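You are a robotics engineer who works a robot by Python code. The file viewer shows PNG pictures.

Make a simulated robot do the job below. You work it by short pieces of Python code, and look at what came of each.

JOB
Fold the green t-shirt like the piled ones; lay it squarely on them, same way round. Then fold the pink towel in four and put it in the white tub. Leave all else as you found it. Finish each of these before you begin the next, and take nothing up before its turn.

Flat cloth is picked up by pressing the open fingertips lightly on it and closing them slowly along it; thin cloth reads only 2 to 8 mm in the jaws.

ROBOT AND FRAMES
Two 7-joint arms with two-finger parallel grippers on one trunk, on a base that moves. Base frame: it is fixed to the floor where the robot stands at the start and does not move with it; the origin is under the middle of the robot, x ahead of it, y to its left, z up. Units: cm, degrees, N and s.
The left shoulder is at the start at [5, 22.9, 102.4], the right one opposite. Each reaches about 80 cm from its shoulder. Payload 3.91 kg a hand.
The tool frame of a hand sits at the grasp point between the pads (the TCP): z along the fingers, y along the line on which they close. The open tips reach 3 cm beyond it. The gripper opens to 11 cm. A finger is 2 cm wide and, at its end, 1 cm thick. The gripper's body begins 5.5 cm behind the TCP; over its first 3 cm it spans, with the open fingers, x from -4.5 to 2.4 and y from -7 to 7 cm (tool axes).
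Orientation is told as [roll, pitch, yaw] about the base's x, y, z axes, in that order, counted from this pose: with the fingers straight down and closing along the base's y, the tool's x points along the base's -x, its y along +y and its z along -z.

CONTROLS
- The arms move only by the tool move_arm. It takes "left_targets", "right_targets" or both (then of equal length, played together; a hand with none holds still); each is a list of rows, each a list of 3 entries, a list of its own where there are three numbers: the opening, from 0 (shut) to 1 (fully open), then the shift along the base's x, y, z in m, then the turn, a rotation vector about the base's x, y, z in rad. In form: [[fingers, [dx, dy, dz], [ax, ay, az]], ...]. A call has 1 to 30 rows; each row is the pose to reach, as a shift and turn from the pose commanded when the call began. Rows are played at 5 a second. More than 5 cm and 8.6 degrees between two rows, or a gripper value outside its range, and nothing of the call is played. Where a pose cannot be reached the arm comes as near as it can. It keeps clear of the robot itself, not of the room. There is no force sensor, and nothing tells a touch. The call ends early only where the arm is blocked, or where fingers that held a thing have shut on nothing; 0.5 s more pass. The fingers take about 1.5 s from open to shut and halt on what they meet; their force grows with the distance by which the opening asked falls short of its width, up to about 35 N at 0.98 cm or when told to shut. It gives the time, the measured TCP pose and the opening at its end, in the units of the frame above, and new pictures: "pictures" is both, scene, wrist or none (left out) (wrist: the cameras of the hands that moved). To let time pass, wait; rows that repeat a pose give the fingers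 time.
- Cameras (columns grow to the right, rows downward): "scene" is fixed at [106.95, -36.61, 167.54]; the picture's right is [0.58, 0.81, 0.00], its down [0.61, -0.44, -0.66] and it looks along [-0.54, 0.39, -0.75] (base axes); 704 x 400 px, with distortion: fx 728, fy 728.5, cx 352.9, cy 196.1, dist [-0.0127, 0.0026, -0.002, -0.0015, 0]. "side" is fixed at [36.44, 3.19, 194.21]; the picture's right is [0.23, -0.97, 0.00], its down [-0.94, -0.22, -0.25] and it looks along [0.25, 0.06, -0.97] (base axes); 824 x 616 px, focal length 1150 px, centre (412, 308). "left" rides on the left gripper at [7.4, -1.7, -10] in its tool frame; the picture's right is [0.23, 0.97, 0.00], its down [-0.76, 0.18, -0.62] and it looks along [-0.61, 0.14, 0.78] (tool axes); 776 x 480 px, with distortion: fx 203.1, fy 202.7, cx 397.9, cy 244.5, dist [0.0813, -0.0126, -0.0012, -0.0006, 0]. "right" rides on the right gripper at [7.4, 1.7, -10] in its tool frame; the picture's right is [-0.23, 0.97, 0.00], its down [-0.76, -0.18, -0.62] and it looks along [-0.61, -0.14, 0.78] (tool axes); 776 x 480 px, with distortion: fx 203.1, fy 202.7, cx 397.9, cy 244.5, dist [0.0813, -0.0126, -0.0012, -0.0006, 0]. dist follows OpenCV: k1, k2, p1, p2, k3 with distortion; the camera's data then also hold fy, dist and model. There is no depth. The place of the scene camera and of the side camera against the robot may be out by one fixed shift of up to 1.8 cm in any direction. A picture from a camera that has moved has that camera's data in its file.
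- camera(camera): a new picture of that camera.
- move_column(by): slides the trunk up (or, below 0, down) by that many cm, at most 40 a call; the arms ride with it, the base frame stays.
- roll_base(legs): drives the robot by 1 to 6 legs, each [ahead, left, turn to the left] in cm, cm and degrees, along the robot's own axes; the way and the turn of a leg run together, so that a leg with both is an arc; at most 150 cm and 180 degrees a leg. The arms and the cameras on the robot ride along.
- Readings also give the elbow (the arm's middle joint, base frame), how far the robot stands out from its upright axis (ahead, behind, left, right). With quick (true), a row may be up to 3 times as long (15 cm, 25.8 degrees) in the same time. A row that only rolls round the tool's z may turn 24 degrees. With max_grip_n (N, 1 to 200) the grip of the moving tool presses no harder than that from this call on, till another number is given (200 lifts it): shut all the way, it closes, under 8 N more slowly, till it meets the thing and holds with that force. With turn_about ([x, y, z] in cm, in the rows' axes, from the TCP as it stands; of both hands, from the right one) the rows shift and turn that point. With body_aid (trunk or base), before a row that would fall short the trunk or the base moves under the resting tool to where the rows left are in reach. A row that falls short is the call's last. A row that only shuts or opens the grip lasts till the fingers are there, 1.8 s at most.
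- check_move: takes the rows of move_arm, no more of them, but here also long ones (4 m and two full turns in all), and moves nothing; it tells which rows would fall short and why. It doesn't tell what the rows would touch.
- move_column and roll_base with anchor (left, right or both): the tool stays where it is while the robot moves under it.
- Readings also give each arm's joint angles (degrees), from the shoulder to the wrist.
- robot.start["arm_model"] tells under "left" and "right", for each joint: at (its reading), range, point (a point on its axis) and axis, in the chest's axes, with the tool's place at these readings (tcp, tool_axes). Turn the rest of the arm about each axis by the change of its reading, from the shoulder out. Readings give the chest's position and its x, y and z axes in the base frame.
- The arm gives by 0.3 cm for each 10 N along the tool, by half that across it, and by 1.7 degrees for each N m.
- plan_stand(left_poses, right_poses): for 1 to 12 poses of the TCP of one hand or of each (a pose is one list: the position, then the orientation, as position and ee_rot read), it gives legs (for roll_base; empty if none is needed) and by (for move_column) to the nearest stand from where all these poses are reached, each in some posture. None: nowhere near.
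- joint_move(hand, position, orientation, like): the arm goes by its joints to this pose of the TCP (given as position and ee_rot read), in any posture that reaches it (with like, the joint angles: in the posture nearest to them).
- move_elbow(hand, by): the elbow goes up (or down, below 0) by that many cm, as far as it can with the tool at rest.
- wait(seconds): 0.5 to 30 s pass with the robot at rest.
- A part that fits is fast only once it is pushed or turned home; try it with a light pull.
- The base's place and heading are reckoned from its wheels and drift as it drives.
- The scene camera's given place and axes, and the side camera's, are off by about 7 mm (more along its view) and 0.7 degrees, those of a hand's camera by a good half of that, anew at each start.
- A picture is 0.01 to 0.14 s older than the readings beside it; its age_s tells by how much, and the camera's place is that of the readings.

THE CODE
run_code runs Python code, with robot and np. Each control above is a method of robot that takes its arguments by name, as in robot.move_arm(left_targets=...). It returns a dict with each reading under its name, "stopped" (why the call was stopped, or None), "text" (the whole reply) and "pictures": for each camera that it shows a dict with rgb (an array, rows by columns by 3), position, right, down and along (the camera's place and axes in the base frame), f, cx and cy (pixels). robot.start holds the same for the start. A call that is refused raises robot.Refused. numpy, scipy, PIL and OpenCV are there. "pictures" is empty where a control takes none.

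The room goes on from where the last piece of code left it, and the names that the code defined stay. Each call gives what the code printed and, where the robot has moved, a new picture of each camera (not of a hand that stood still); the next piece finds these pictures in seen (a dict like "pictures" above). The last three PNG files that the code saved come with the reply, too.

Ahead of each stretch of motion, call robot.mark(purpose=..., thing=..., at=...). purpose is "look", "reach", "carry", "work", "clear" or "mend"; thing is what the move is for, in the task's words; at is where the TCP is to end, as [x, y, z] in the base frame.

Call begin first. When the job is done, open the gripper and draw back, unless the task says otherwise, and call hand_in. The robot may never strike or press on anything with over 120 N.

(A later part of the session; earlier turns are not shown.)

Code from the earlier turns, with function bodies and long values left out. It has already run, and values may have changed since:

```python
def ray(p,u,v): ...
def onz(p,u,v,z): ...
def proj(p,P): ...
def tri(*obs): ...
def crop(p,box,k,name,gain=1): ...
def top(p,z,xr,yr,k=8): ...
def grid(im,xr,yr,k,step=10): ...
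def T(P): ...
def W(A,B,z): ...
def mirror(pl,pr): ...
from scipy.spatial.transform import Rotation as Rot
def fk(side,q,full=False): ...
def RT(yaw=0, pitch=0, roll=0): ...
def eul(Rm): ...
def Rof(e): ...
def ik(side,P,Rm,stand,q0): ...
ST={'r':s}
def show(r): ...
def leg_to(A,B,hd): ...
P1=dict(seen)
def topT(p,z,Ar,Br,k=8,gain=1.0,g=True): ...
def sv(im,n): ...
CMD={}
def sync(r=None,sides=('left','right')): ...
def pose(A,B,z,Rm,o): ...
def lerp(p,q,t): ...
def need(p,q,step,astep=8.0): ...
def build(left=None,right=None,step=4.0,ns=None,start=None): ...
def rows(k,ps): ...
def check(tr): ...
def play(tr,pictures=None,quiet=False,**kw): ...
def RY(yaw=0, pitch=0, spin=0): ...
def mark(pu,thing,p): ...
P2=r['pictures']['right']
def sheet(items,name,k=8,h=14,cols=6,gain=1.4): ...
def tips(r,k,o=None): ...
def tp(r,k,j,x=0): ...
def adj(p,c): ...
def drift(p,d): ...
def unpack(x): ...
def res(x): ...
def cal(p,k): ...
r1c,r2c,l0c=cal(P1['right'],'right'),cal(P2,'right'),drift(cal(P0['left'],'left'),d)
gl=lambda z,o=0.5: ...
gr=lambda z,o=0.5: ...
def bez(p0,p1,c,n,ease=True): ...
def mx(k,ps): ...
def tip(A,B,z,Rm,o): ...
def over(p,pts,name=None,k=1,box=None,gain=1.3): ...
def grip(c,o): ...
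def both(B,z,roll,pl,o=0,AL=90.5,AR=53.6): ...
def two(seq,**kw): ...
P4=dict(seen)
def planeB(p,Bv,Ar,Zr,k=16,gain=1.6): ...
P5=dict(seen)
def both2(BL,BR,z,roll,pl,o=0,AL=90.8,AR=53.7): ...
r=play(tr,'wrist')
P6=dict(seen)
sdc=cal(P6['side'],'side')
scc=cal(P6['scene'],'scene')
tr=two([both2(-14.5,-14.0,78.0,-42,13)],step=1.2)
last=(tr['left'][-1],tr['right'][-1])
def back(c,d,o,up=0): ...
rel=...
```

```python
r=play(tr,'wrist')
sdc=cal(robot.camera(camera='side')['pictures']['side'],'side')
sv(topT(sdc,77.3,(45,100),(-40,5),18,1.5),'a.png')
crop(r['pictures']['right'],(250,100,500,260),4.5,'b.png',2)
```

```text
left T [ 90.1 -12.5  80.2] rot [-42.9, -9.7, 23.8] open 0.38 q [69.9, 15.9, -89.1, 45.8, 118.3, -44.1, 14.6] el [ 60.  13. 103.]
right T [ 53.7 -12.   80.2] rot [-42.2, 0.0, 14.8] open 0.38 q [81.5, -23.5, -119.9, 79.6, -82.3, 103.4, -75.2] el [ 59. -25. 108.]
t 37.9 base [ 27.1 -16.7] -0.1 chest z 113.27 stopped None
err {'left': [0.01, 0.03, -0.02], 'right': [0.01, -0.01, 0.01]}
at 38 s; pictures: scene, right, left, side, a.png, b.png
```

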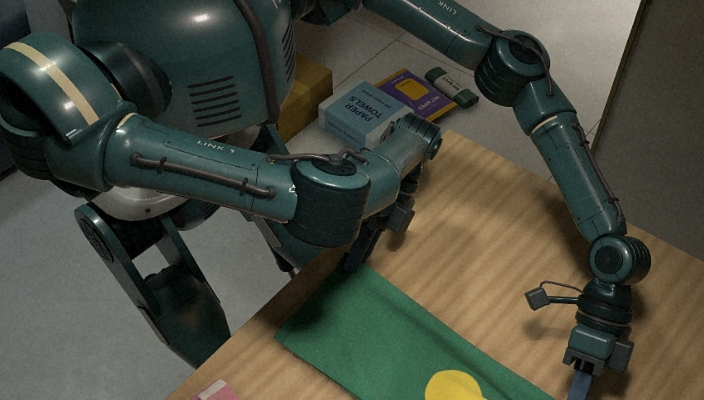

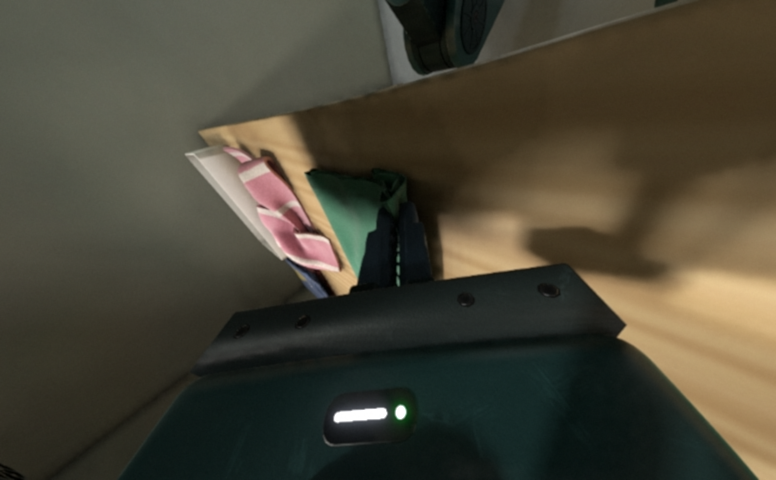

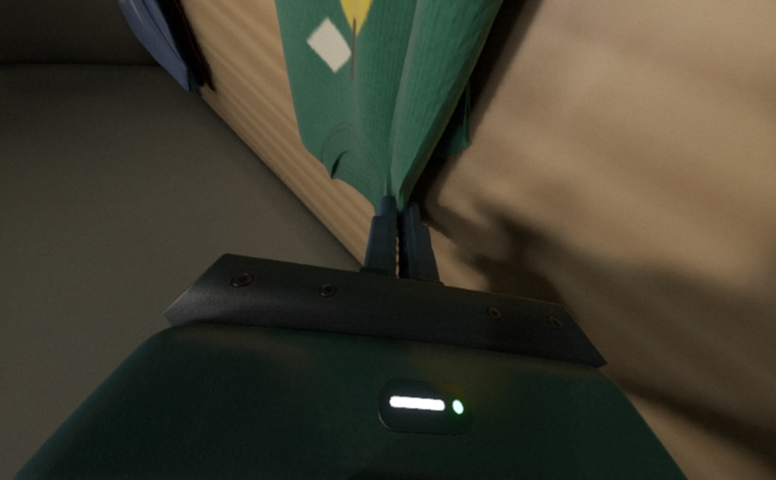

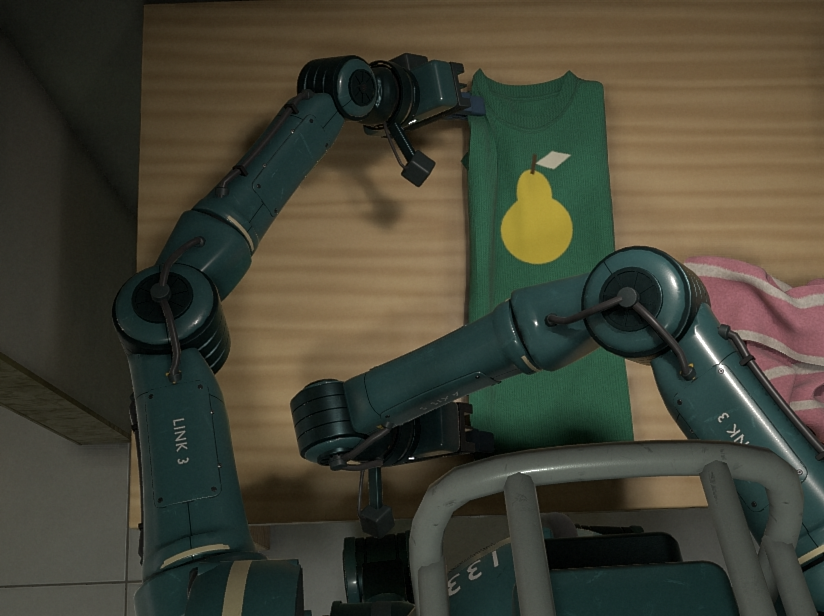

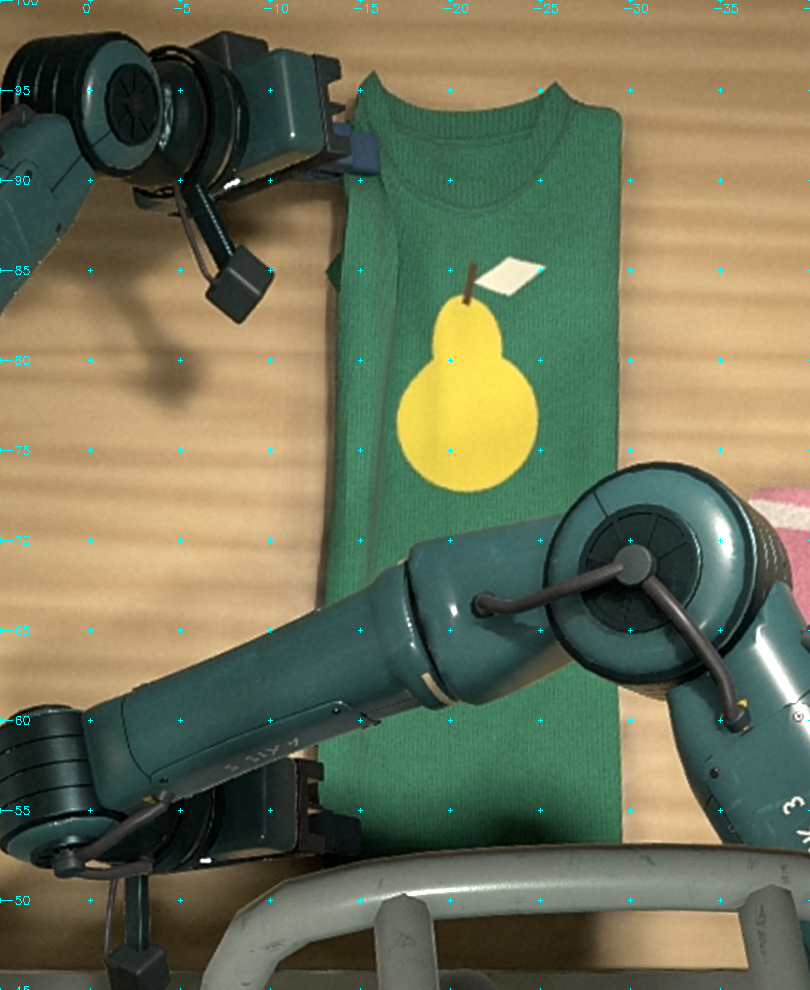

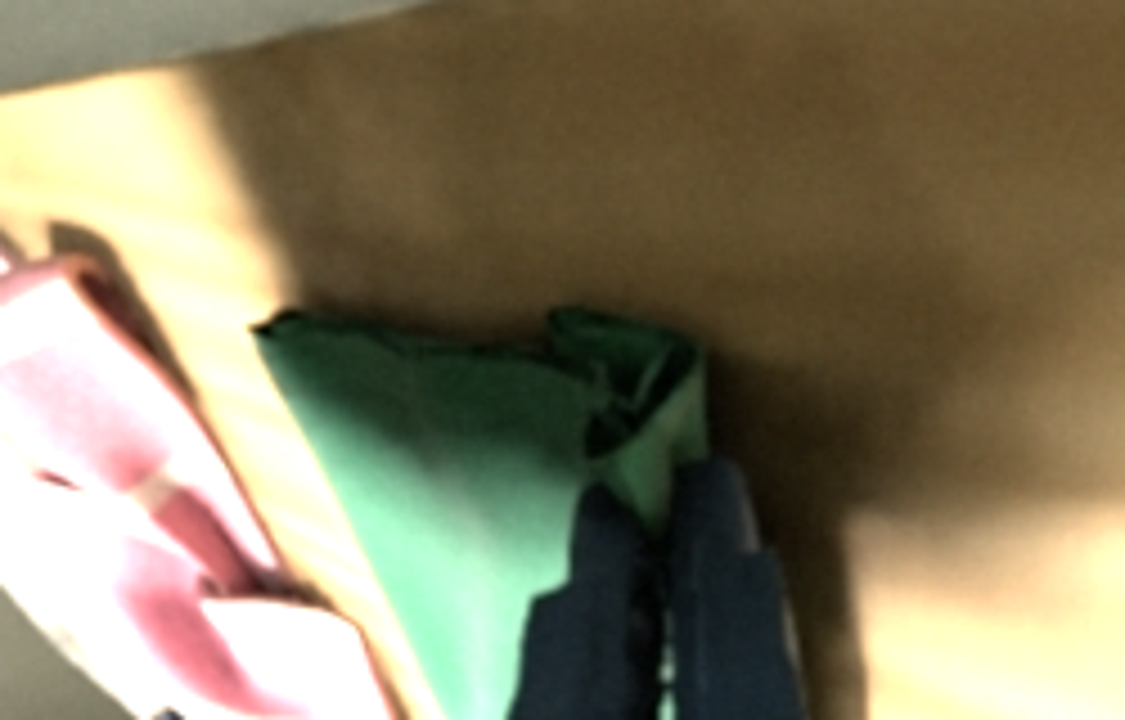

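```python
L_,R_=CMD['left'],CMD['right']
tr=build(left=[grip(L_,.17),tip(90.3,-12.0,81,RT(0,13,-36),.22),tip(86,-5,89,RT(0,10,-20),.4),tip(74,6,98,RT(-30,10,-10),.5)],
         right=[grip(R_,.17),tip(53.7,-11.8,81,RT(0,0,-33),.22),tip(56,-13,87,RT(-15,0,-15),.4),tip(64,-19,90,RT(-60,0,0),.52)],step=[1,1.4,3,3.5])
check(tr)
mark('clear','green t-shirt',tr['right'][-1][0])
r=play(tr,'both')
P7=r['pictures']; P7['side']=robot.camera(camera='side')['pictures']['side']
sv(topT(cal(P7['side'],'side'),77.3,(45,100),(-40,5),18,1.5),'a.png')
```

```text
14 rows; every row is in reach
left T [ 73.5   6.5 100.9] rot [-3.9, -13.6, -13.9] open 5.53 q [109.7, 57.1, -104.0, 108.4, 99.7, -75.2, 20.8] el [ 49.  31. 119.]
right T [ 64.  -19.1  93. ] rot [-0.2, 0.2, -45.3] open 5.81 q [95.5, 21.4, -98.5, 110.5, -87.2, 82.1, -31.1] el [ 61. -49. 116.]
t 42.2 base [ 27.1 -16.7] -0.1 chest z 113.52 stopped None
err {'left': [-0.01, 0.02, -0.03], 'right': [-0.0, -0.07, 0.0]}
at 42 s; pictures: scene, right, left, side, a.png
```

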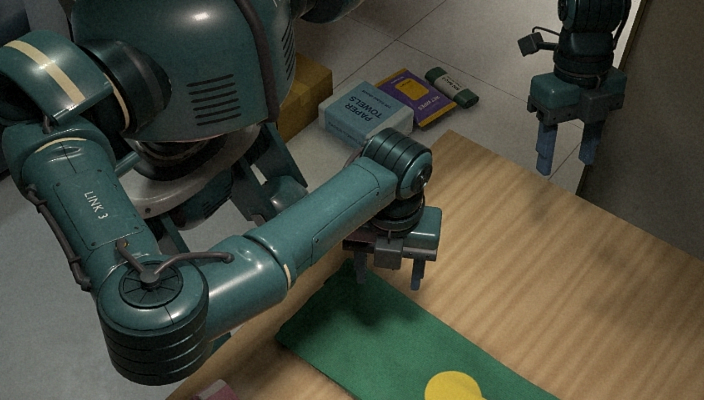

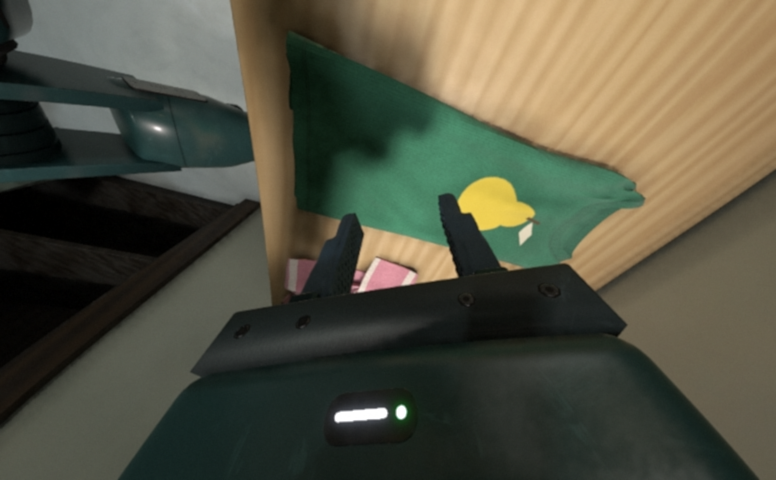

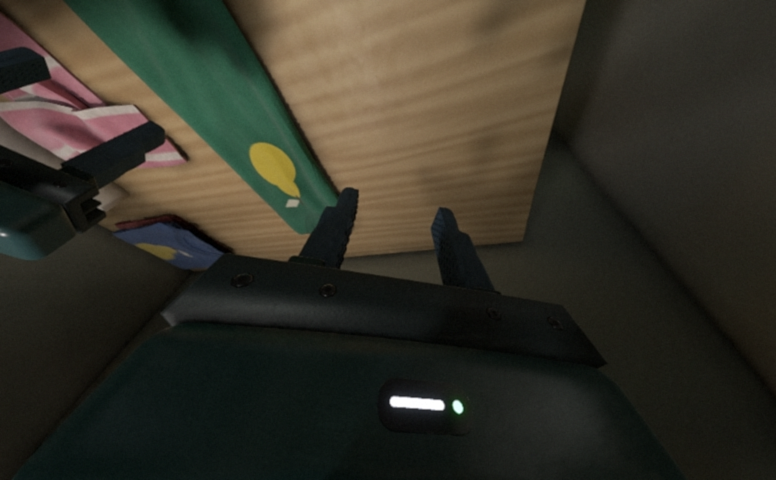

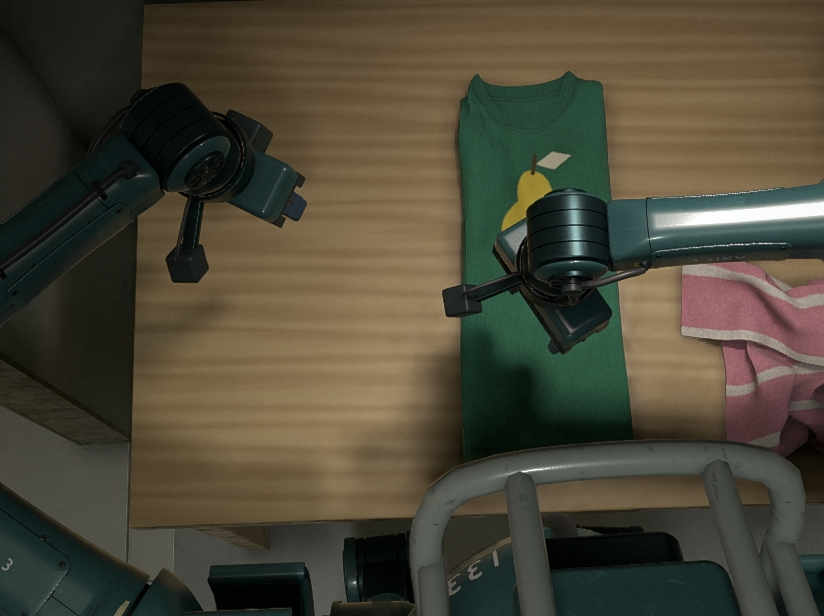

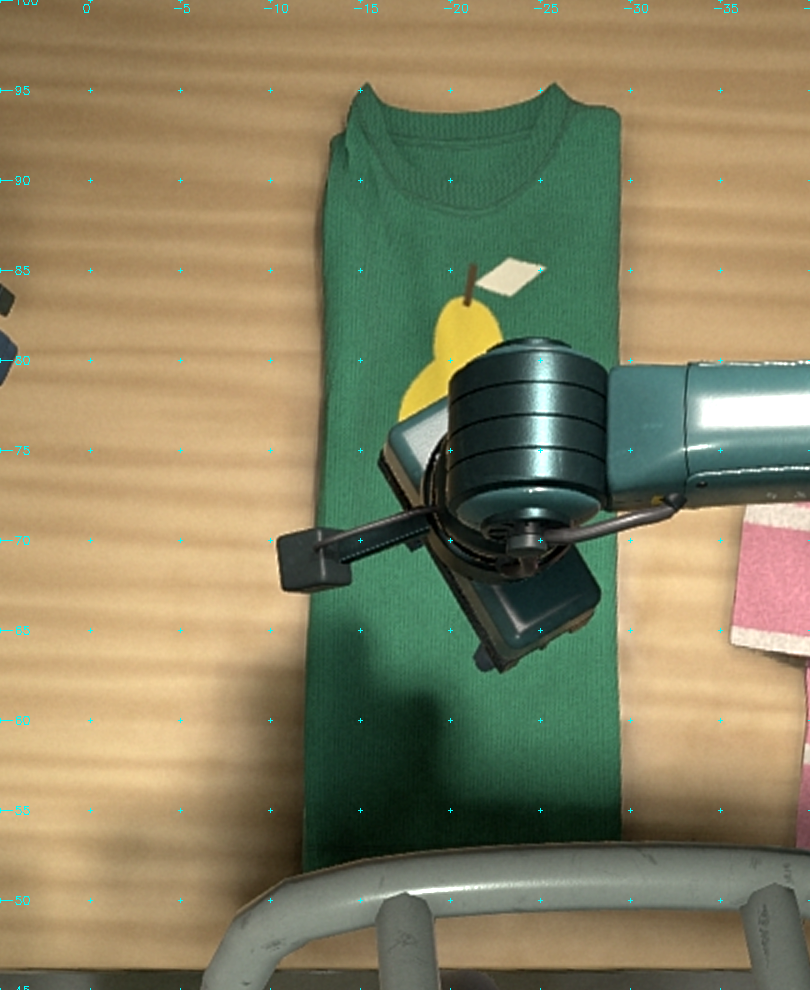

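```python
rc=cal(P7['right'],'right')
sv(topT(rc,77.0,(46,100),(-35,-5),18,2.0),'a.png')
V={'R2':cal(P2,'right'),'R4':cal(P4['right'],'right'),'L7':cal(P7['left'],'left'),'R1':cal(P1['right'],'right'),'L5':cal(P5['left'],'left'),'L0':l0c}
for zz,nm in((78.8,'b.png'),(80.3,'c.png')):
    ims=[topT(V[k],zz,(76,108),(-88,-50),14,1.7) for k in V]
    sv(np.vstack([np.hstack(ims[:3]),np.hstack(ims[3:])]),nm)
print({k:T(v['position']).round(0) for k,v in V.items()})
```

```text
{'R2': array([ 77., -51., 100.]), 'R4': array([ 46.,  -8., 124.]), 'L7': array([ 65.,  10., 109.]), 'R1': array([ 59., -29., 118.]), 'L5': array([ 79., -27., 101.]), 'L0': array([ 49.,  19., 110.])}
at 42 s; pictures: a.png, b.png, c.png
```

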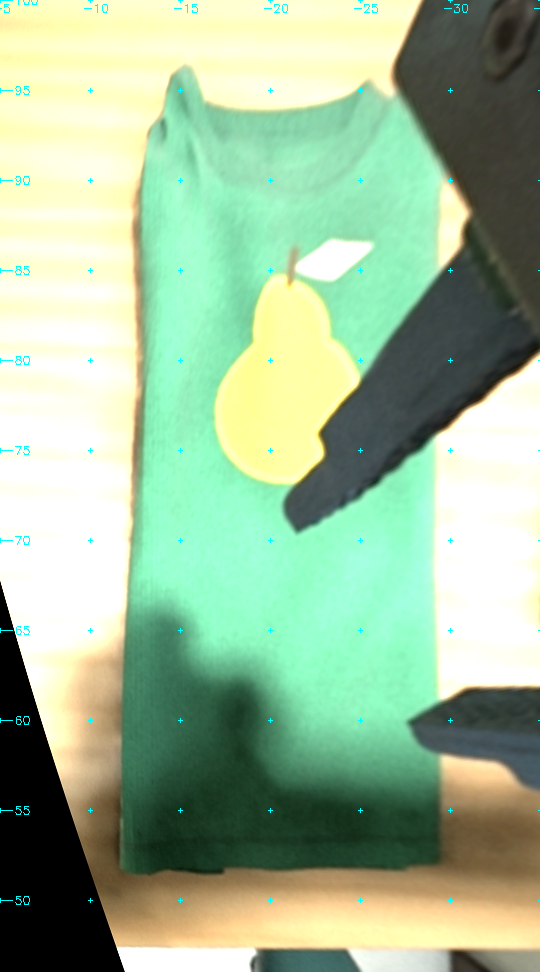

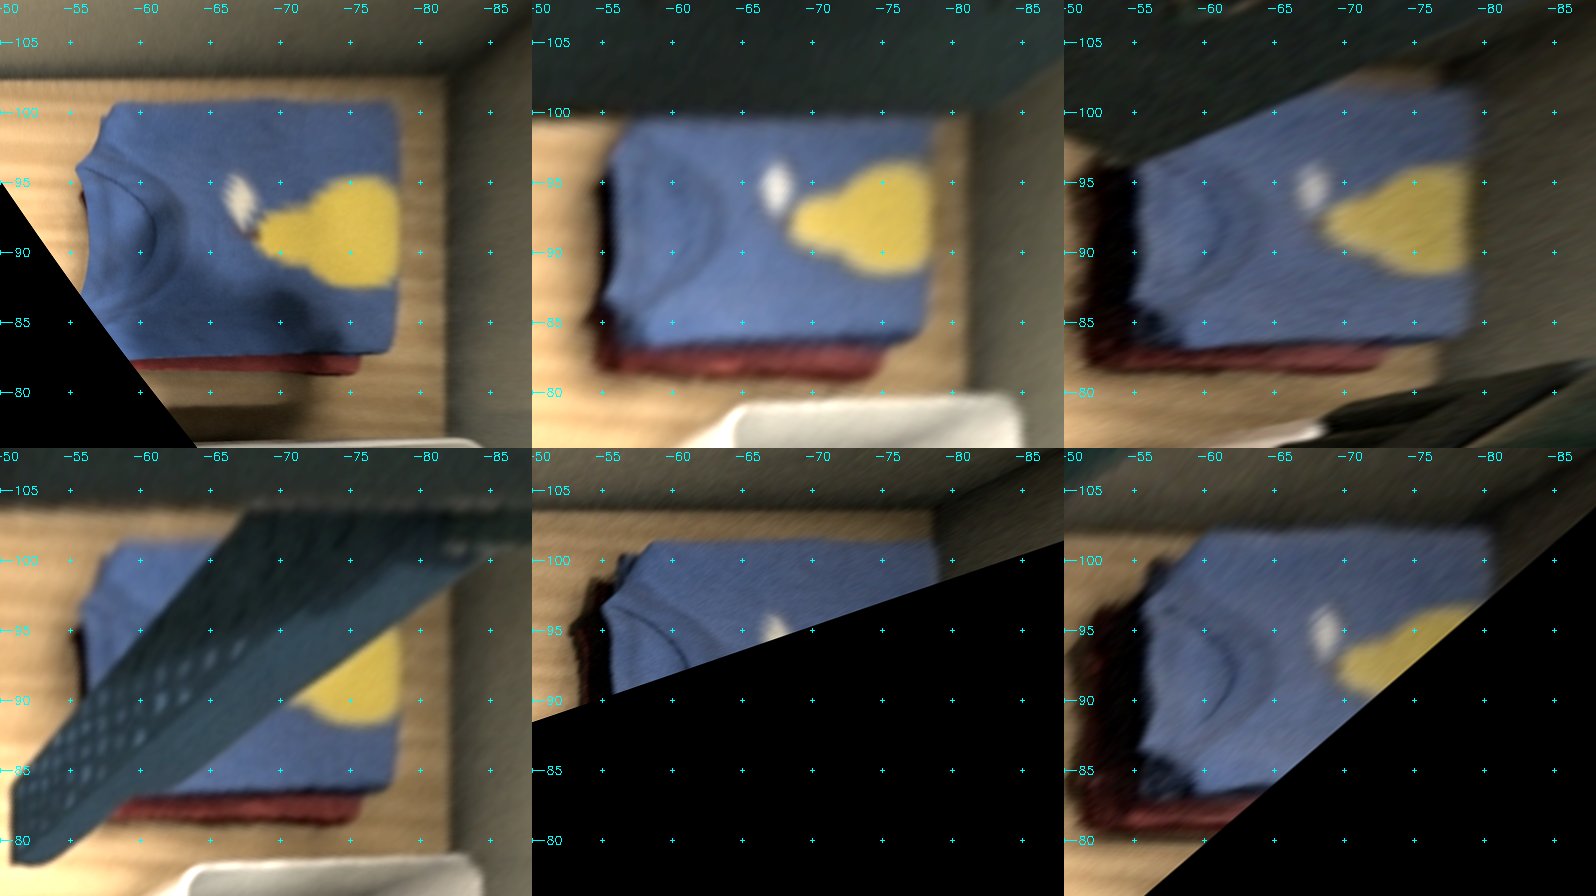

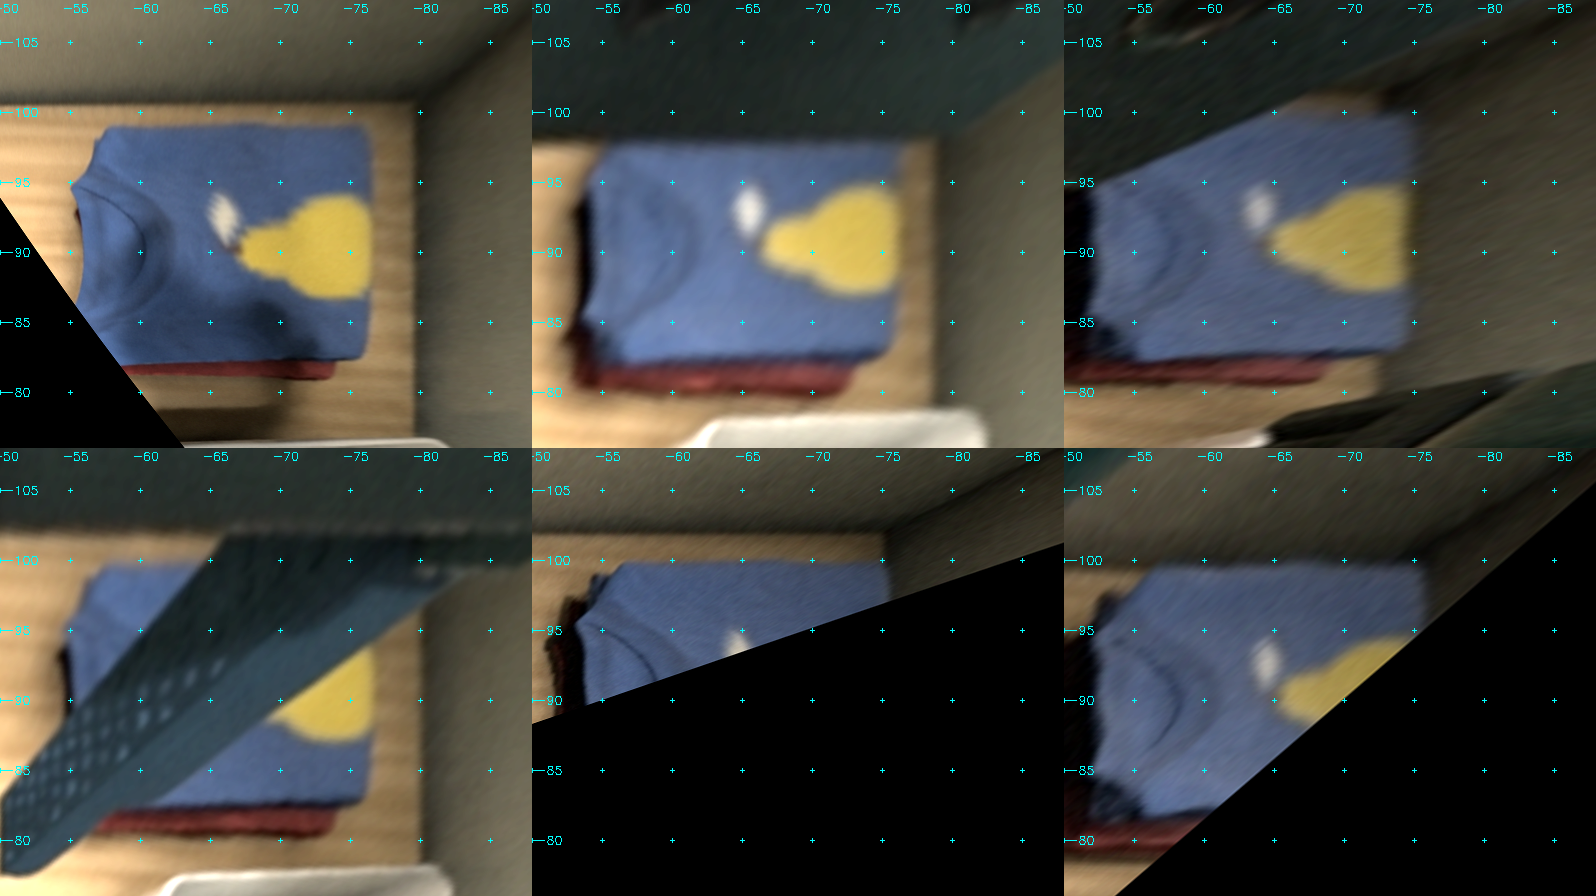

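```python
qR=np.array(ST['r']['right_joint angles'])
for stand in [(31,-33,0,113.4),(31,-36,0,113.4),(32,-35,0,113.4)]:
    print(stand); q=qR.copy()
    for A,B,z,Rm in [(73.3,-21,76.2,RT(-90)),(75,-25,104,RT(-80)),(92,-55,104,RT(0)),(92,-56,99,RT(0)),(92,-76,80.5,RT(0)),(92,-78,83,RT(0))]:
        p=tip(A,B,z,Rm,0); q,e,el=ik('right',W(*p[0]),Rm,stand,q); print('  ',(A,B,z),round(e,1),q.round(0),el.round(0))
```

```text
(31, -33, 0, 113.4)
   (73.3, -21, 76.2) 0.0 [  79.  -10. -105.   66.  -95.   73.  -12.] [ 66. -49. 107.]
   (75, -25, 104) 0.0 [104.  -1. -85.  73. -77.  98. -24.] [ 66. -53. 121.]
   (92, -55, 104) 0.0 [ 102.   23.  -89.   48.  -85.  102. -154.] [ 65. -66. 120.]
   (92, -56, 99) 0.0 [  98.   26.  -90.   52.  -86.   97. -153.] [ 65. -68. 117.]
   (92, -76, 80.5) 3.5 [  81.   42.  -96.   49.  -90.   75. -169.] [ 60. -75. 110.]
   (92, -78, 83) 4.2 [  84.   45.  -97.   51.  -90.   76. -169.] [ 59. -76. 111.]
(31, -36, 0, 113.4)
   (73.3, -21, 76.2) 0.0 [  78.  -16. -105.   58.  -94.   74.  -14.] [ 64. -48. 107.]
   (75, -25, 104) 0.0 [104.  -7. -85.  67. -78.  99. -25.] [ 66. -53. 121.]
   (92, -55, 104) 0.0 [ 102.   19.  -89.   47.  -85.  102. -152.] [ 65. -67. 120.]
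   (92, -56, 99) 0.0 [  98.   23.  -90.   52.  -86.   97. -150.] [ 65. -69. 117.]
   (92, -76, 80.5) 2.2 [  81.   39.  -95.   48.  -90.   76. -169.] [ 61. -77. 109.]
   (92, -78, 83) 2.9 [  83.   42.  -95.   50.  -90.   78. -169.] [ 60. -78. 110.]
(32, -35, 0, 113.4)
   (73.3, -21, 76.2) 0.0 [  78.  -13. -105.   64.  -95.   74.  -11.] [ 66. -49. 107.]
   (75, -25, 104) 0.0 [104.  -4. -85.  72. -78.  98. -22.] [ 67. -54. 121.]
   (92, -55, 104) 0.0 [ 102.   23.  -88.   52.  -85.  102. -150.] [ 66. -68. 120.]
   (92, -56, 99) 0.0 [  97.   26.  -89.   57.  -87.   97. -149.] [ 65. -70. 117.]
   (92, -76, 80.5) 2.1 [  81.   42.  -95.   50.  -90.   76. -169.] [ 61. -77. 109.]
   (92, -78, 83) 2.8 [  84.   44.  -95.   52.  -90.   78. -169.] [ 60. -78. 111.]
at 42 s; pictures: none, as the robot has not moved
```

```python
for stand in [(31,-35,0,113.4)]:
  for name,pit,flip in [('p10',10,0),('p20',20,0),('flip0',0,180),('flip10',10,180)]:
    print(stand,name); q=qR.copy()
    if flip: q[6]=160
    for A,B,z,yaw in [(73.3,-21,76.2,-90),(75,-25,104,-80),(92,-55,104,0),(92,-56,99,0),(92,-66,90,0),(92,-76,80.5,0),(92,-78,83,0)]:
        Rm=RY(yaw,pit,flip)
        p=tip(A,B,z,Rm,0); q,e,el=ik('right',W(*p[0]),Rm,stand,q); print('  ',(A,B,z),round(e,1),q.round(0),el.round(0))
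q=qR.copy(); q[6]=160
for stand in [(27.1,-16.7,0,113.4),(31,-28,0,113.4)]:
    p=tip(73.3,-21,76.2,RT(90),0); print(ik('right',W(*p[0]),p[1],stand,q))
```

```text
(31, -35, 0, 113.4) p10
   (73.3, -21, 76.2) 0.5 [  67.  -20.  -90.   51. -114.   92.  -18.] [ 62. -45. 103.]
   (75, -25, 104) 0.0 [100. -13. -78.  62. -90. 112. -25.] [ 65. -49. 119.]
   (92, -55, 104) 0.0 [  98.   28.  -79.   65.  -96.   98. -144.] [ 64. -71. 117.]
   (92, -56, 99) 0.0 [  93.   31.  -81.   68.  -98.   93. -144.] [ 64. -72. 115.]
   (92, -66, 90) 0.0 [  84.   42.  -82.   68. -100.   82. -154.] [ 60. -77. 111.]
   (92, -76, 80.5) 0.5 [  81.   45.  -97.   55.  -90.   66. -169.] [ 59. -79. 110.]
   (92, -78, 83) 1.2 [  84.   48.  -97.   57.  -90.   68. -169.] [ 58. -80. 111.]
(31, -35, 0, 113.4) p20
   (73.3, -21, 76.2) 3.5 [  66.  -20.  -90.   53. -118.   99.  -16.] [ 62. -45. 102.]
   (75, -25, 104) 0.0 [107. -20. -91.  53. -82. 112. -29.] [ 63. -46. 122.]
   (92, -55, 104) 0.0 [ 104.   35.  -91.   78.  -94.   85. -137.] [ 62. -74. 120.]
   (92, -56, 99) 0.0 [  99.   38.  -93.   81.  -97.   79. -136.] [ 61. -75. 117.]
   (92, -66, 90) 0.0 [  91.   49.  -96.   80. -100.   68. -146.] [ 58. -80. 113.]
   (92, -76, 80.5) 0.0 [  80.   52.  -96.   67.  -96.   55. -163.] [ 56. -81. 109.]
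   (92, -78, 83) 0.0 [  82.   54.  -95.   66.  -94.   57. -167.] [ 55. -82. 110.]
(31, -35, 0, 113.4) flip0
   (73.3, -21, 76.2) 0.0 [  78.  -14. -105.   61.  -94.   74.  167.] [ 65. -49. 107.]
   (75, -25, 104) 0.0 [104.  -5. -85.  69. -78.  98. 155.] [ 66. -53. 121.]
   (92, -55, 104) 0.0 [102.  20. -89.  47. -85. 102.  28.] [ 65. -67. 120.]
   (92, -56, 99) 0.0 [ 98.  24. -90.  52. -86.  97.  29.] [ 65. -69. 117.]
   (92, -66, 90) 0.0 [ 90.  34. -92.  52. -89.  88.  18.] [ 63. -73. 113.]
   (92, -76, 80.5) 0.0 [ 80.  33. -92.  31. -88.  79.  -2.] [ 63. -73. 108.]
   (92, -78, 83) 0.0 [ 82.  34. -92.  29. -88.  81.  -5.] [ 63. -73. 110.]
(31, -35, 0, 113.4) flip10
   (73.3, -21, 76.2) 0.5 [  67.  -20.  -90.   51. -114.   92.  162.] [ 62. -45. 103.]
   (75, -25, 104) 0.0 [100. -13. -78.  62. -91. 112. 155.] [ 65. -49. 119.]
   (92, -55, 104) 0.0 [ 98.  28. -79.  65. -96.  98.  36.] [ 64. -71. 117.]
   (92, -56, 99) 0.0 [ 93.  31. -81.  68. -98.  93.  37.] [ 64. -72. 115.]
   (92, -66, 90) 0.0 [  84.   42.  -82.   68. -100.   82.   26.] [ 60. -77. 111.]
   (92, -76, 80.5) 0.0 [ 74.  45. -83.  53. -98.  71.   9.] [ 59. -78. 107.]
   (92, -78, 83) 0.0 [ 77.  46. -82.  52. -97.  73.   6.] [ 58. -79. 108.]
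(array([  81.50166561,   17.08738422, -106.38749275,   84.95463822,
        -96.84436623,   70.61633666,  160.20692404]), 0.0003707387858266623, array([ 61.87997572, -46.87872476, 108.38571774]))
(array([  74.48173297,    0.79196789,  -98.70993476,   77.21015093,
       -103.45043772,   78.16321986,  169.        ]), 0.0015827404029245544, array([ 65.813748  , -49.35696866, 104.81353745]))
at 42 s; pictures: none, as the robot has not moved
```

```python
AM_,BM_=73.3,-21.0
c=CMD['right']; n=26; ps=[]
t0=c[0]+3*T(c[1][:,2])
for j in range(1,n+1):
    t=j/n; P=(1-t)**2*t0+2*t*(1-t)*np.array([72,-21,89])+t*t*np.array([AM_,BM_,79.5])
    ps.append(tip(*P,RT(-60-210*t),.52+.04*t))
ps+=[tip(AM_,BM_,z,RT(-270),.56) for z in(78.2,77.2,76.5,76.1)]
tr=dict(right=ps); print(mx('right',ps))
rr=robot.check_move(right_targets=rows('right',ps)); print(rr['text'])
if 'every row is in reach' in rr['text']:
    mark('reach','green t-shirt',ps[-1][0])
    r=play(tr,'wrist')
```

```text
(np.float64(1.3), np.float64(8.1))
right hand would fall short: row 23, 24, 25, 26, 27, 28, 29, 30 (row 23: joint 7 at its end (1 is at the shoulder); short by 0.1 cm and 50.0 degrees; another posture of the arm reaches the last pose; with body_aid the robot looks for a place from which the rows are in reach)
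at 42 s; pictures: scene, side
```

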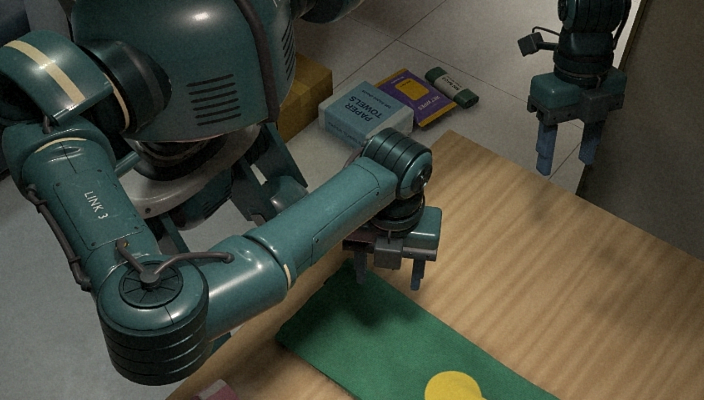

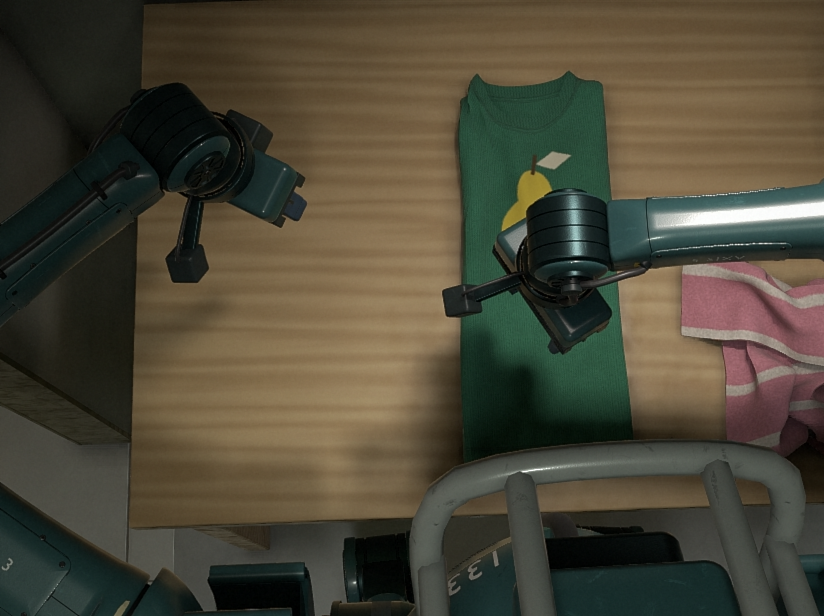

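```python
def rows(k,ps):
    c=CMD[k]; o=[]; prev=np.zeros(3)
    for p in ps:
        d=p[0]-c[0]; rv=Rot.from_matrix(p[1]@c[1].T).as_rotvec(); a=np.linalg.norm(rv)
        if a>1e-6:
            alt=rv*(1-2*np.pi/a)
            if np.linalg.norm(alt-prev)<np.linalg.norm(rv-prev): rv=alt
        prev=rv
        o.append([float(np.clip(p[2],0,1)),(W(*d)/100).round(5).tolist(),rv.round(5).tolist()])
    return o
rr=robot.check_move(right_targets=rows('right',ps)); print(rr['text'])
if 'every row is in reach' in rr['text']:
    mark('reach','green t-shirt',ps[-1][0])
    r=play(tr,'wrist')
```

```text
every row is in reach
left T [ 73.4   6.5 100.9] rot [-3.9, -13.6, -13.8] open 5.53 q [111.2, 56.8, -106.0, 108.4, 100.3, -74.2, 20.7] el [ 49.  31. 120.]
right T [ 73.3 -21.   79.5] rot [-0.4, 0.2, 104.8] open 6.09 q [82.3, 17.3, -107.4, 84.9, -96.4, 69.8, 160.2] el [ 62. -47. 109.]
t 48.4 base [ 27.1 -16.7] -0.1 chest z 113.63 stopped None
err {'right': [0.04, -0.02, 0.37]}
at 49 s; pictures: scene, right, side
```

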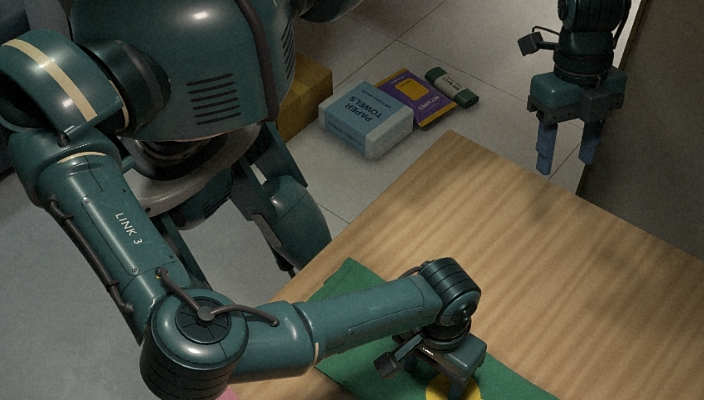

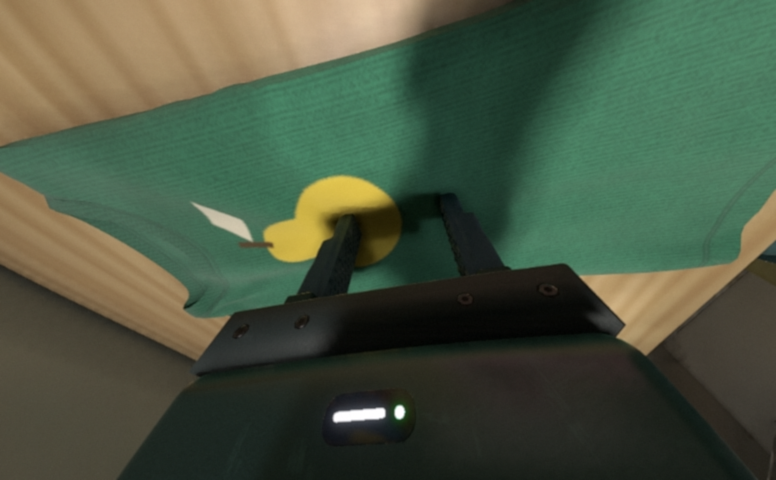

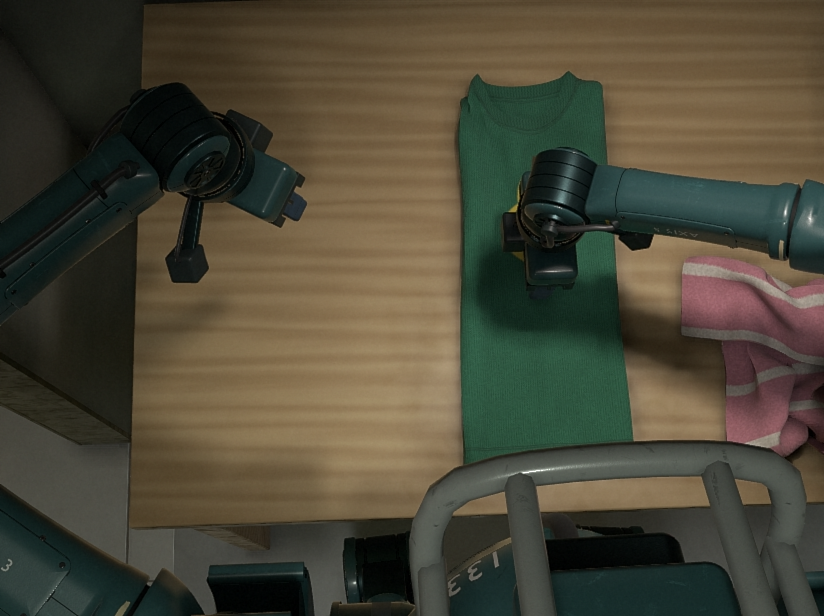

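```python
mark('work','green t-shirt',CMD['right'][0])
r=play(build(right=[grip(CMD['right'],0)],ns=[7]),'wrist')
pl=robot.camera(camera='left')['pictures']['left']
crop(pl,(60,20,400,280),3.2,'a.png',1.8); crop(r['pictures']['right'],(200,0,600,290),2.8,'b.png',1.5)
crop(robot.camera(camera='side')['pictures']['side'],(420,50,700,480),2.2,'c.png',1.8)
```

```text
left T [ 73.5   6.5 100.9] rot [-3.9, -13.6, -13.8] open 5.53 q [111.2, 56.8, -106.0, 108.4, 100.3, -74.2, 20.6] el [ 49.  31. 120.]
right T [ 73.4 -21.   79.4] rot [-0.4, -0.2, 104.7] open 0.49 q [82.1, 17.4, -107.2, 85.0, -96.4, 69.6, 160.2] el [ 62. -47. 109.]
t 51.7 base [ 27.1 -16.7] -0.1 chest z 113.62 stopped None
err {'right': [0.06, 0.03, 0.34]}
at 52 s; pictures: scene, right, side, a.png, b.png, c.png
```

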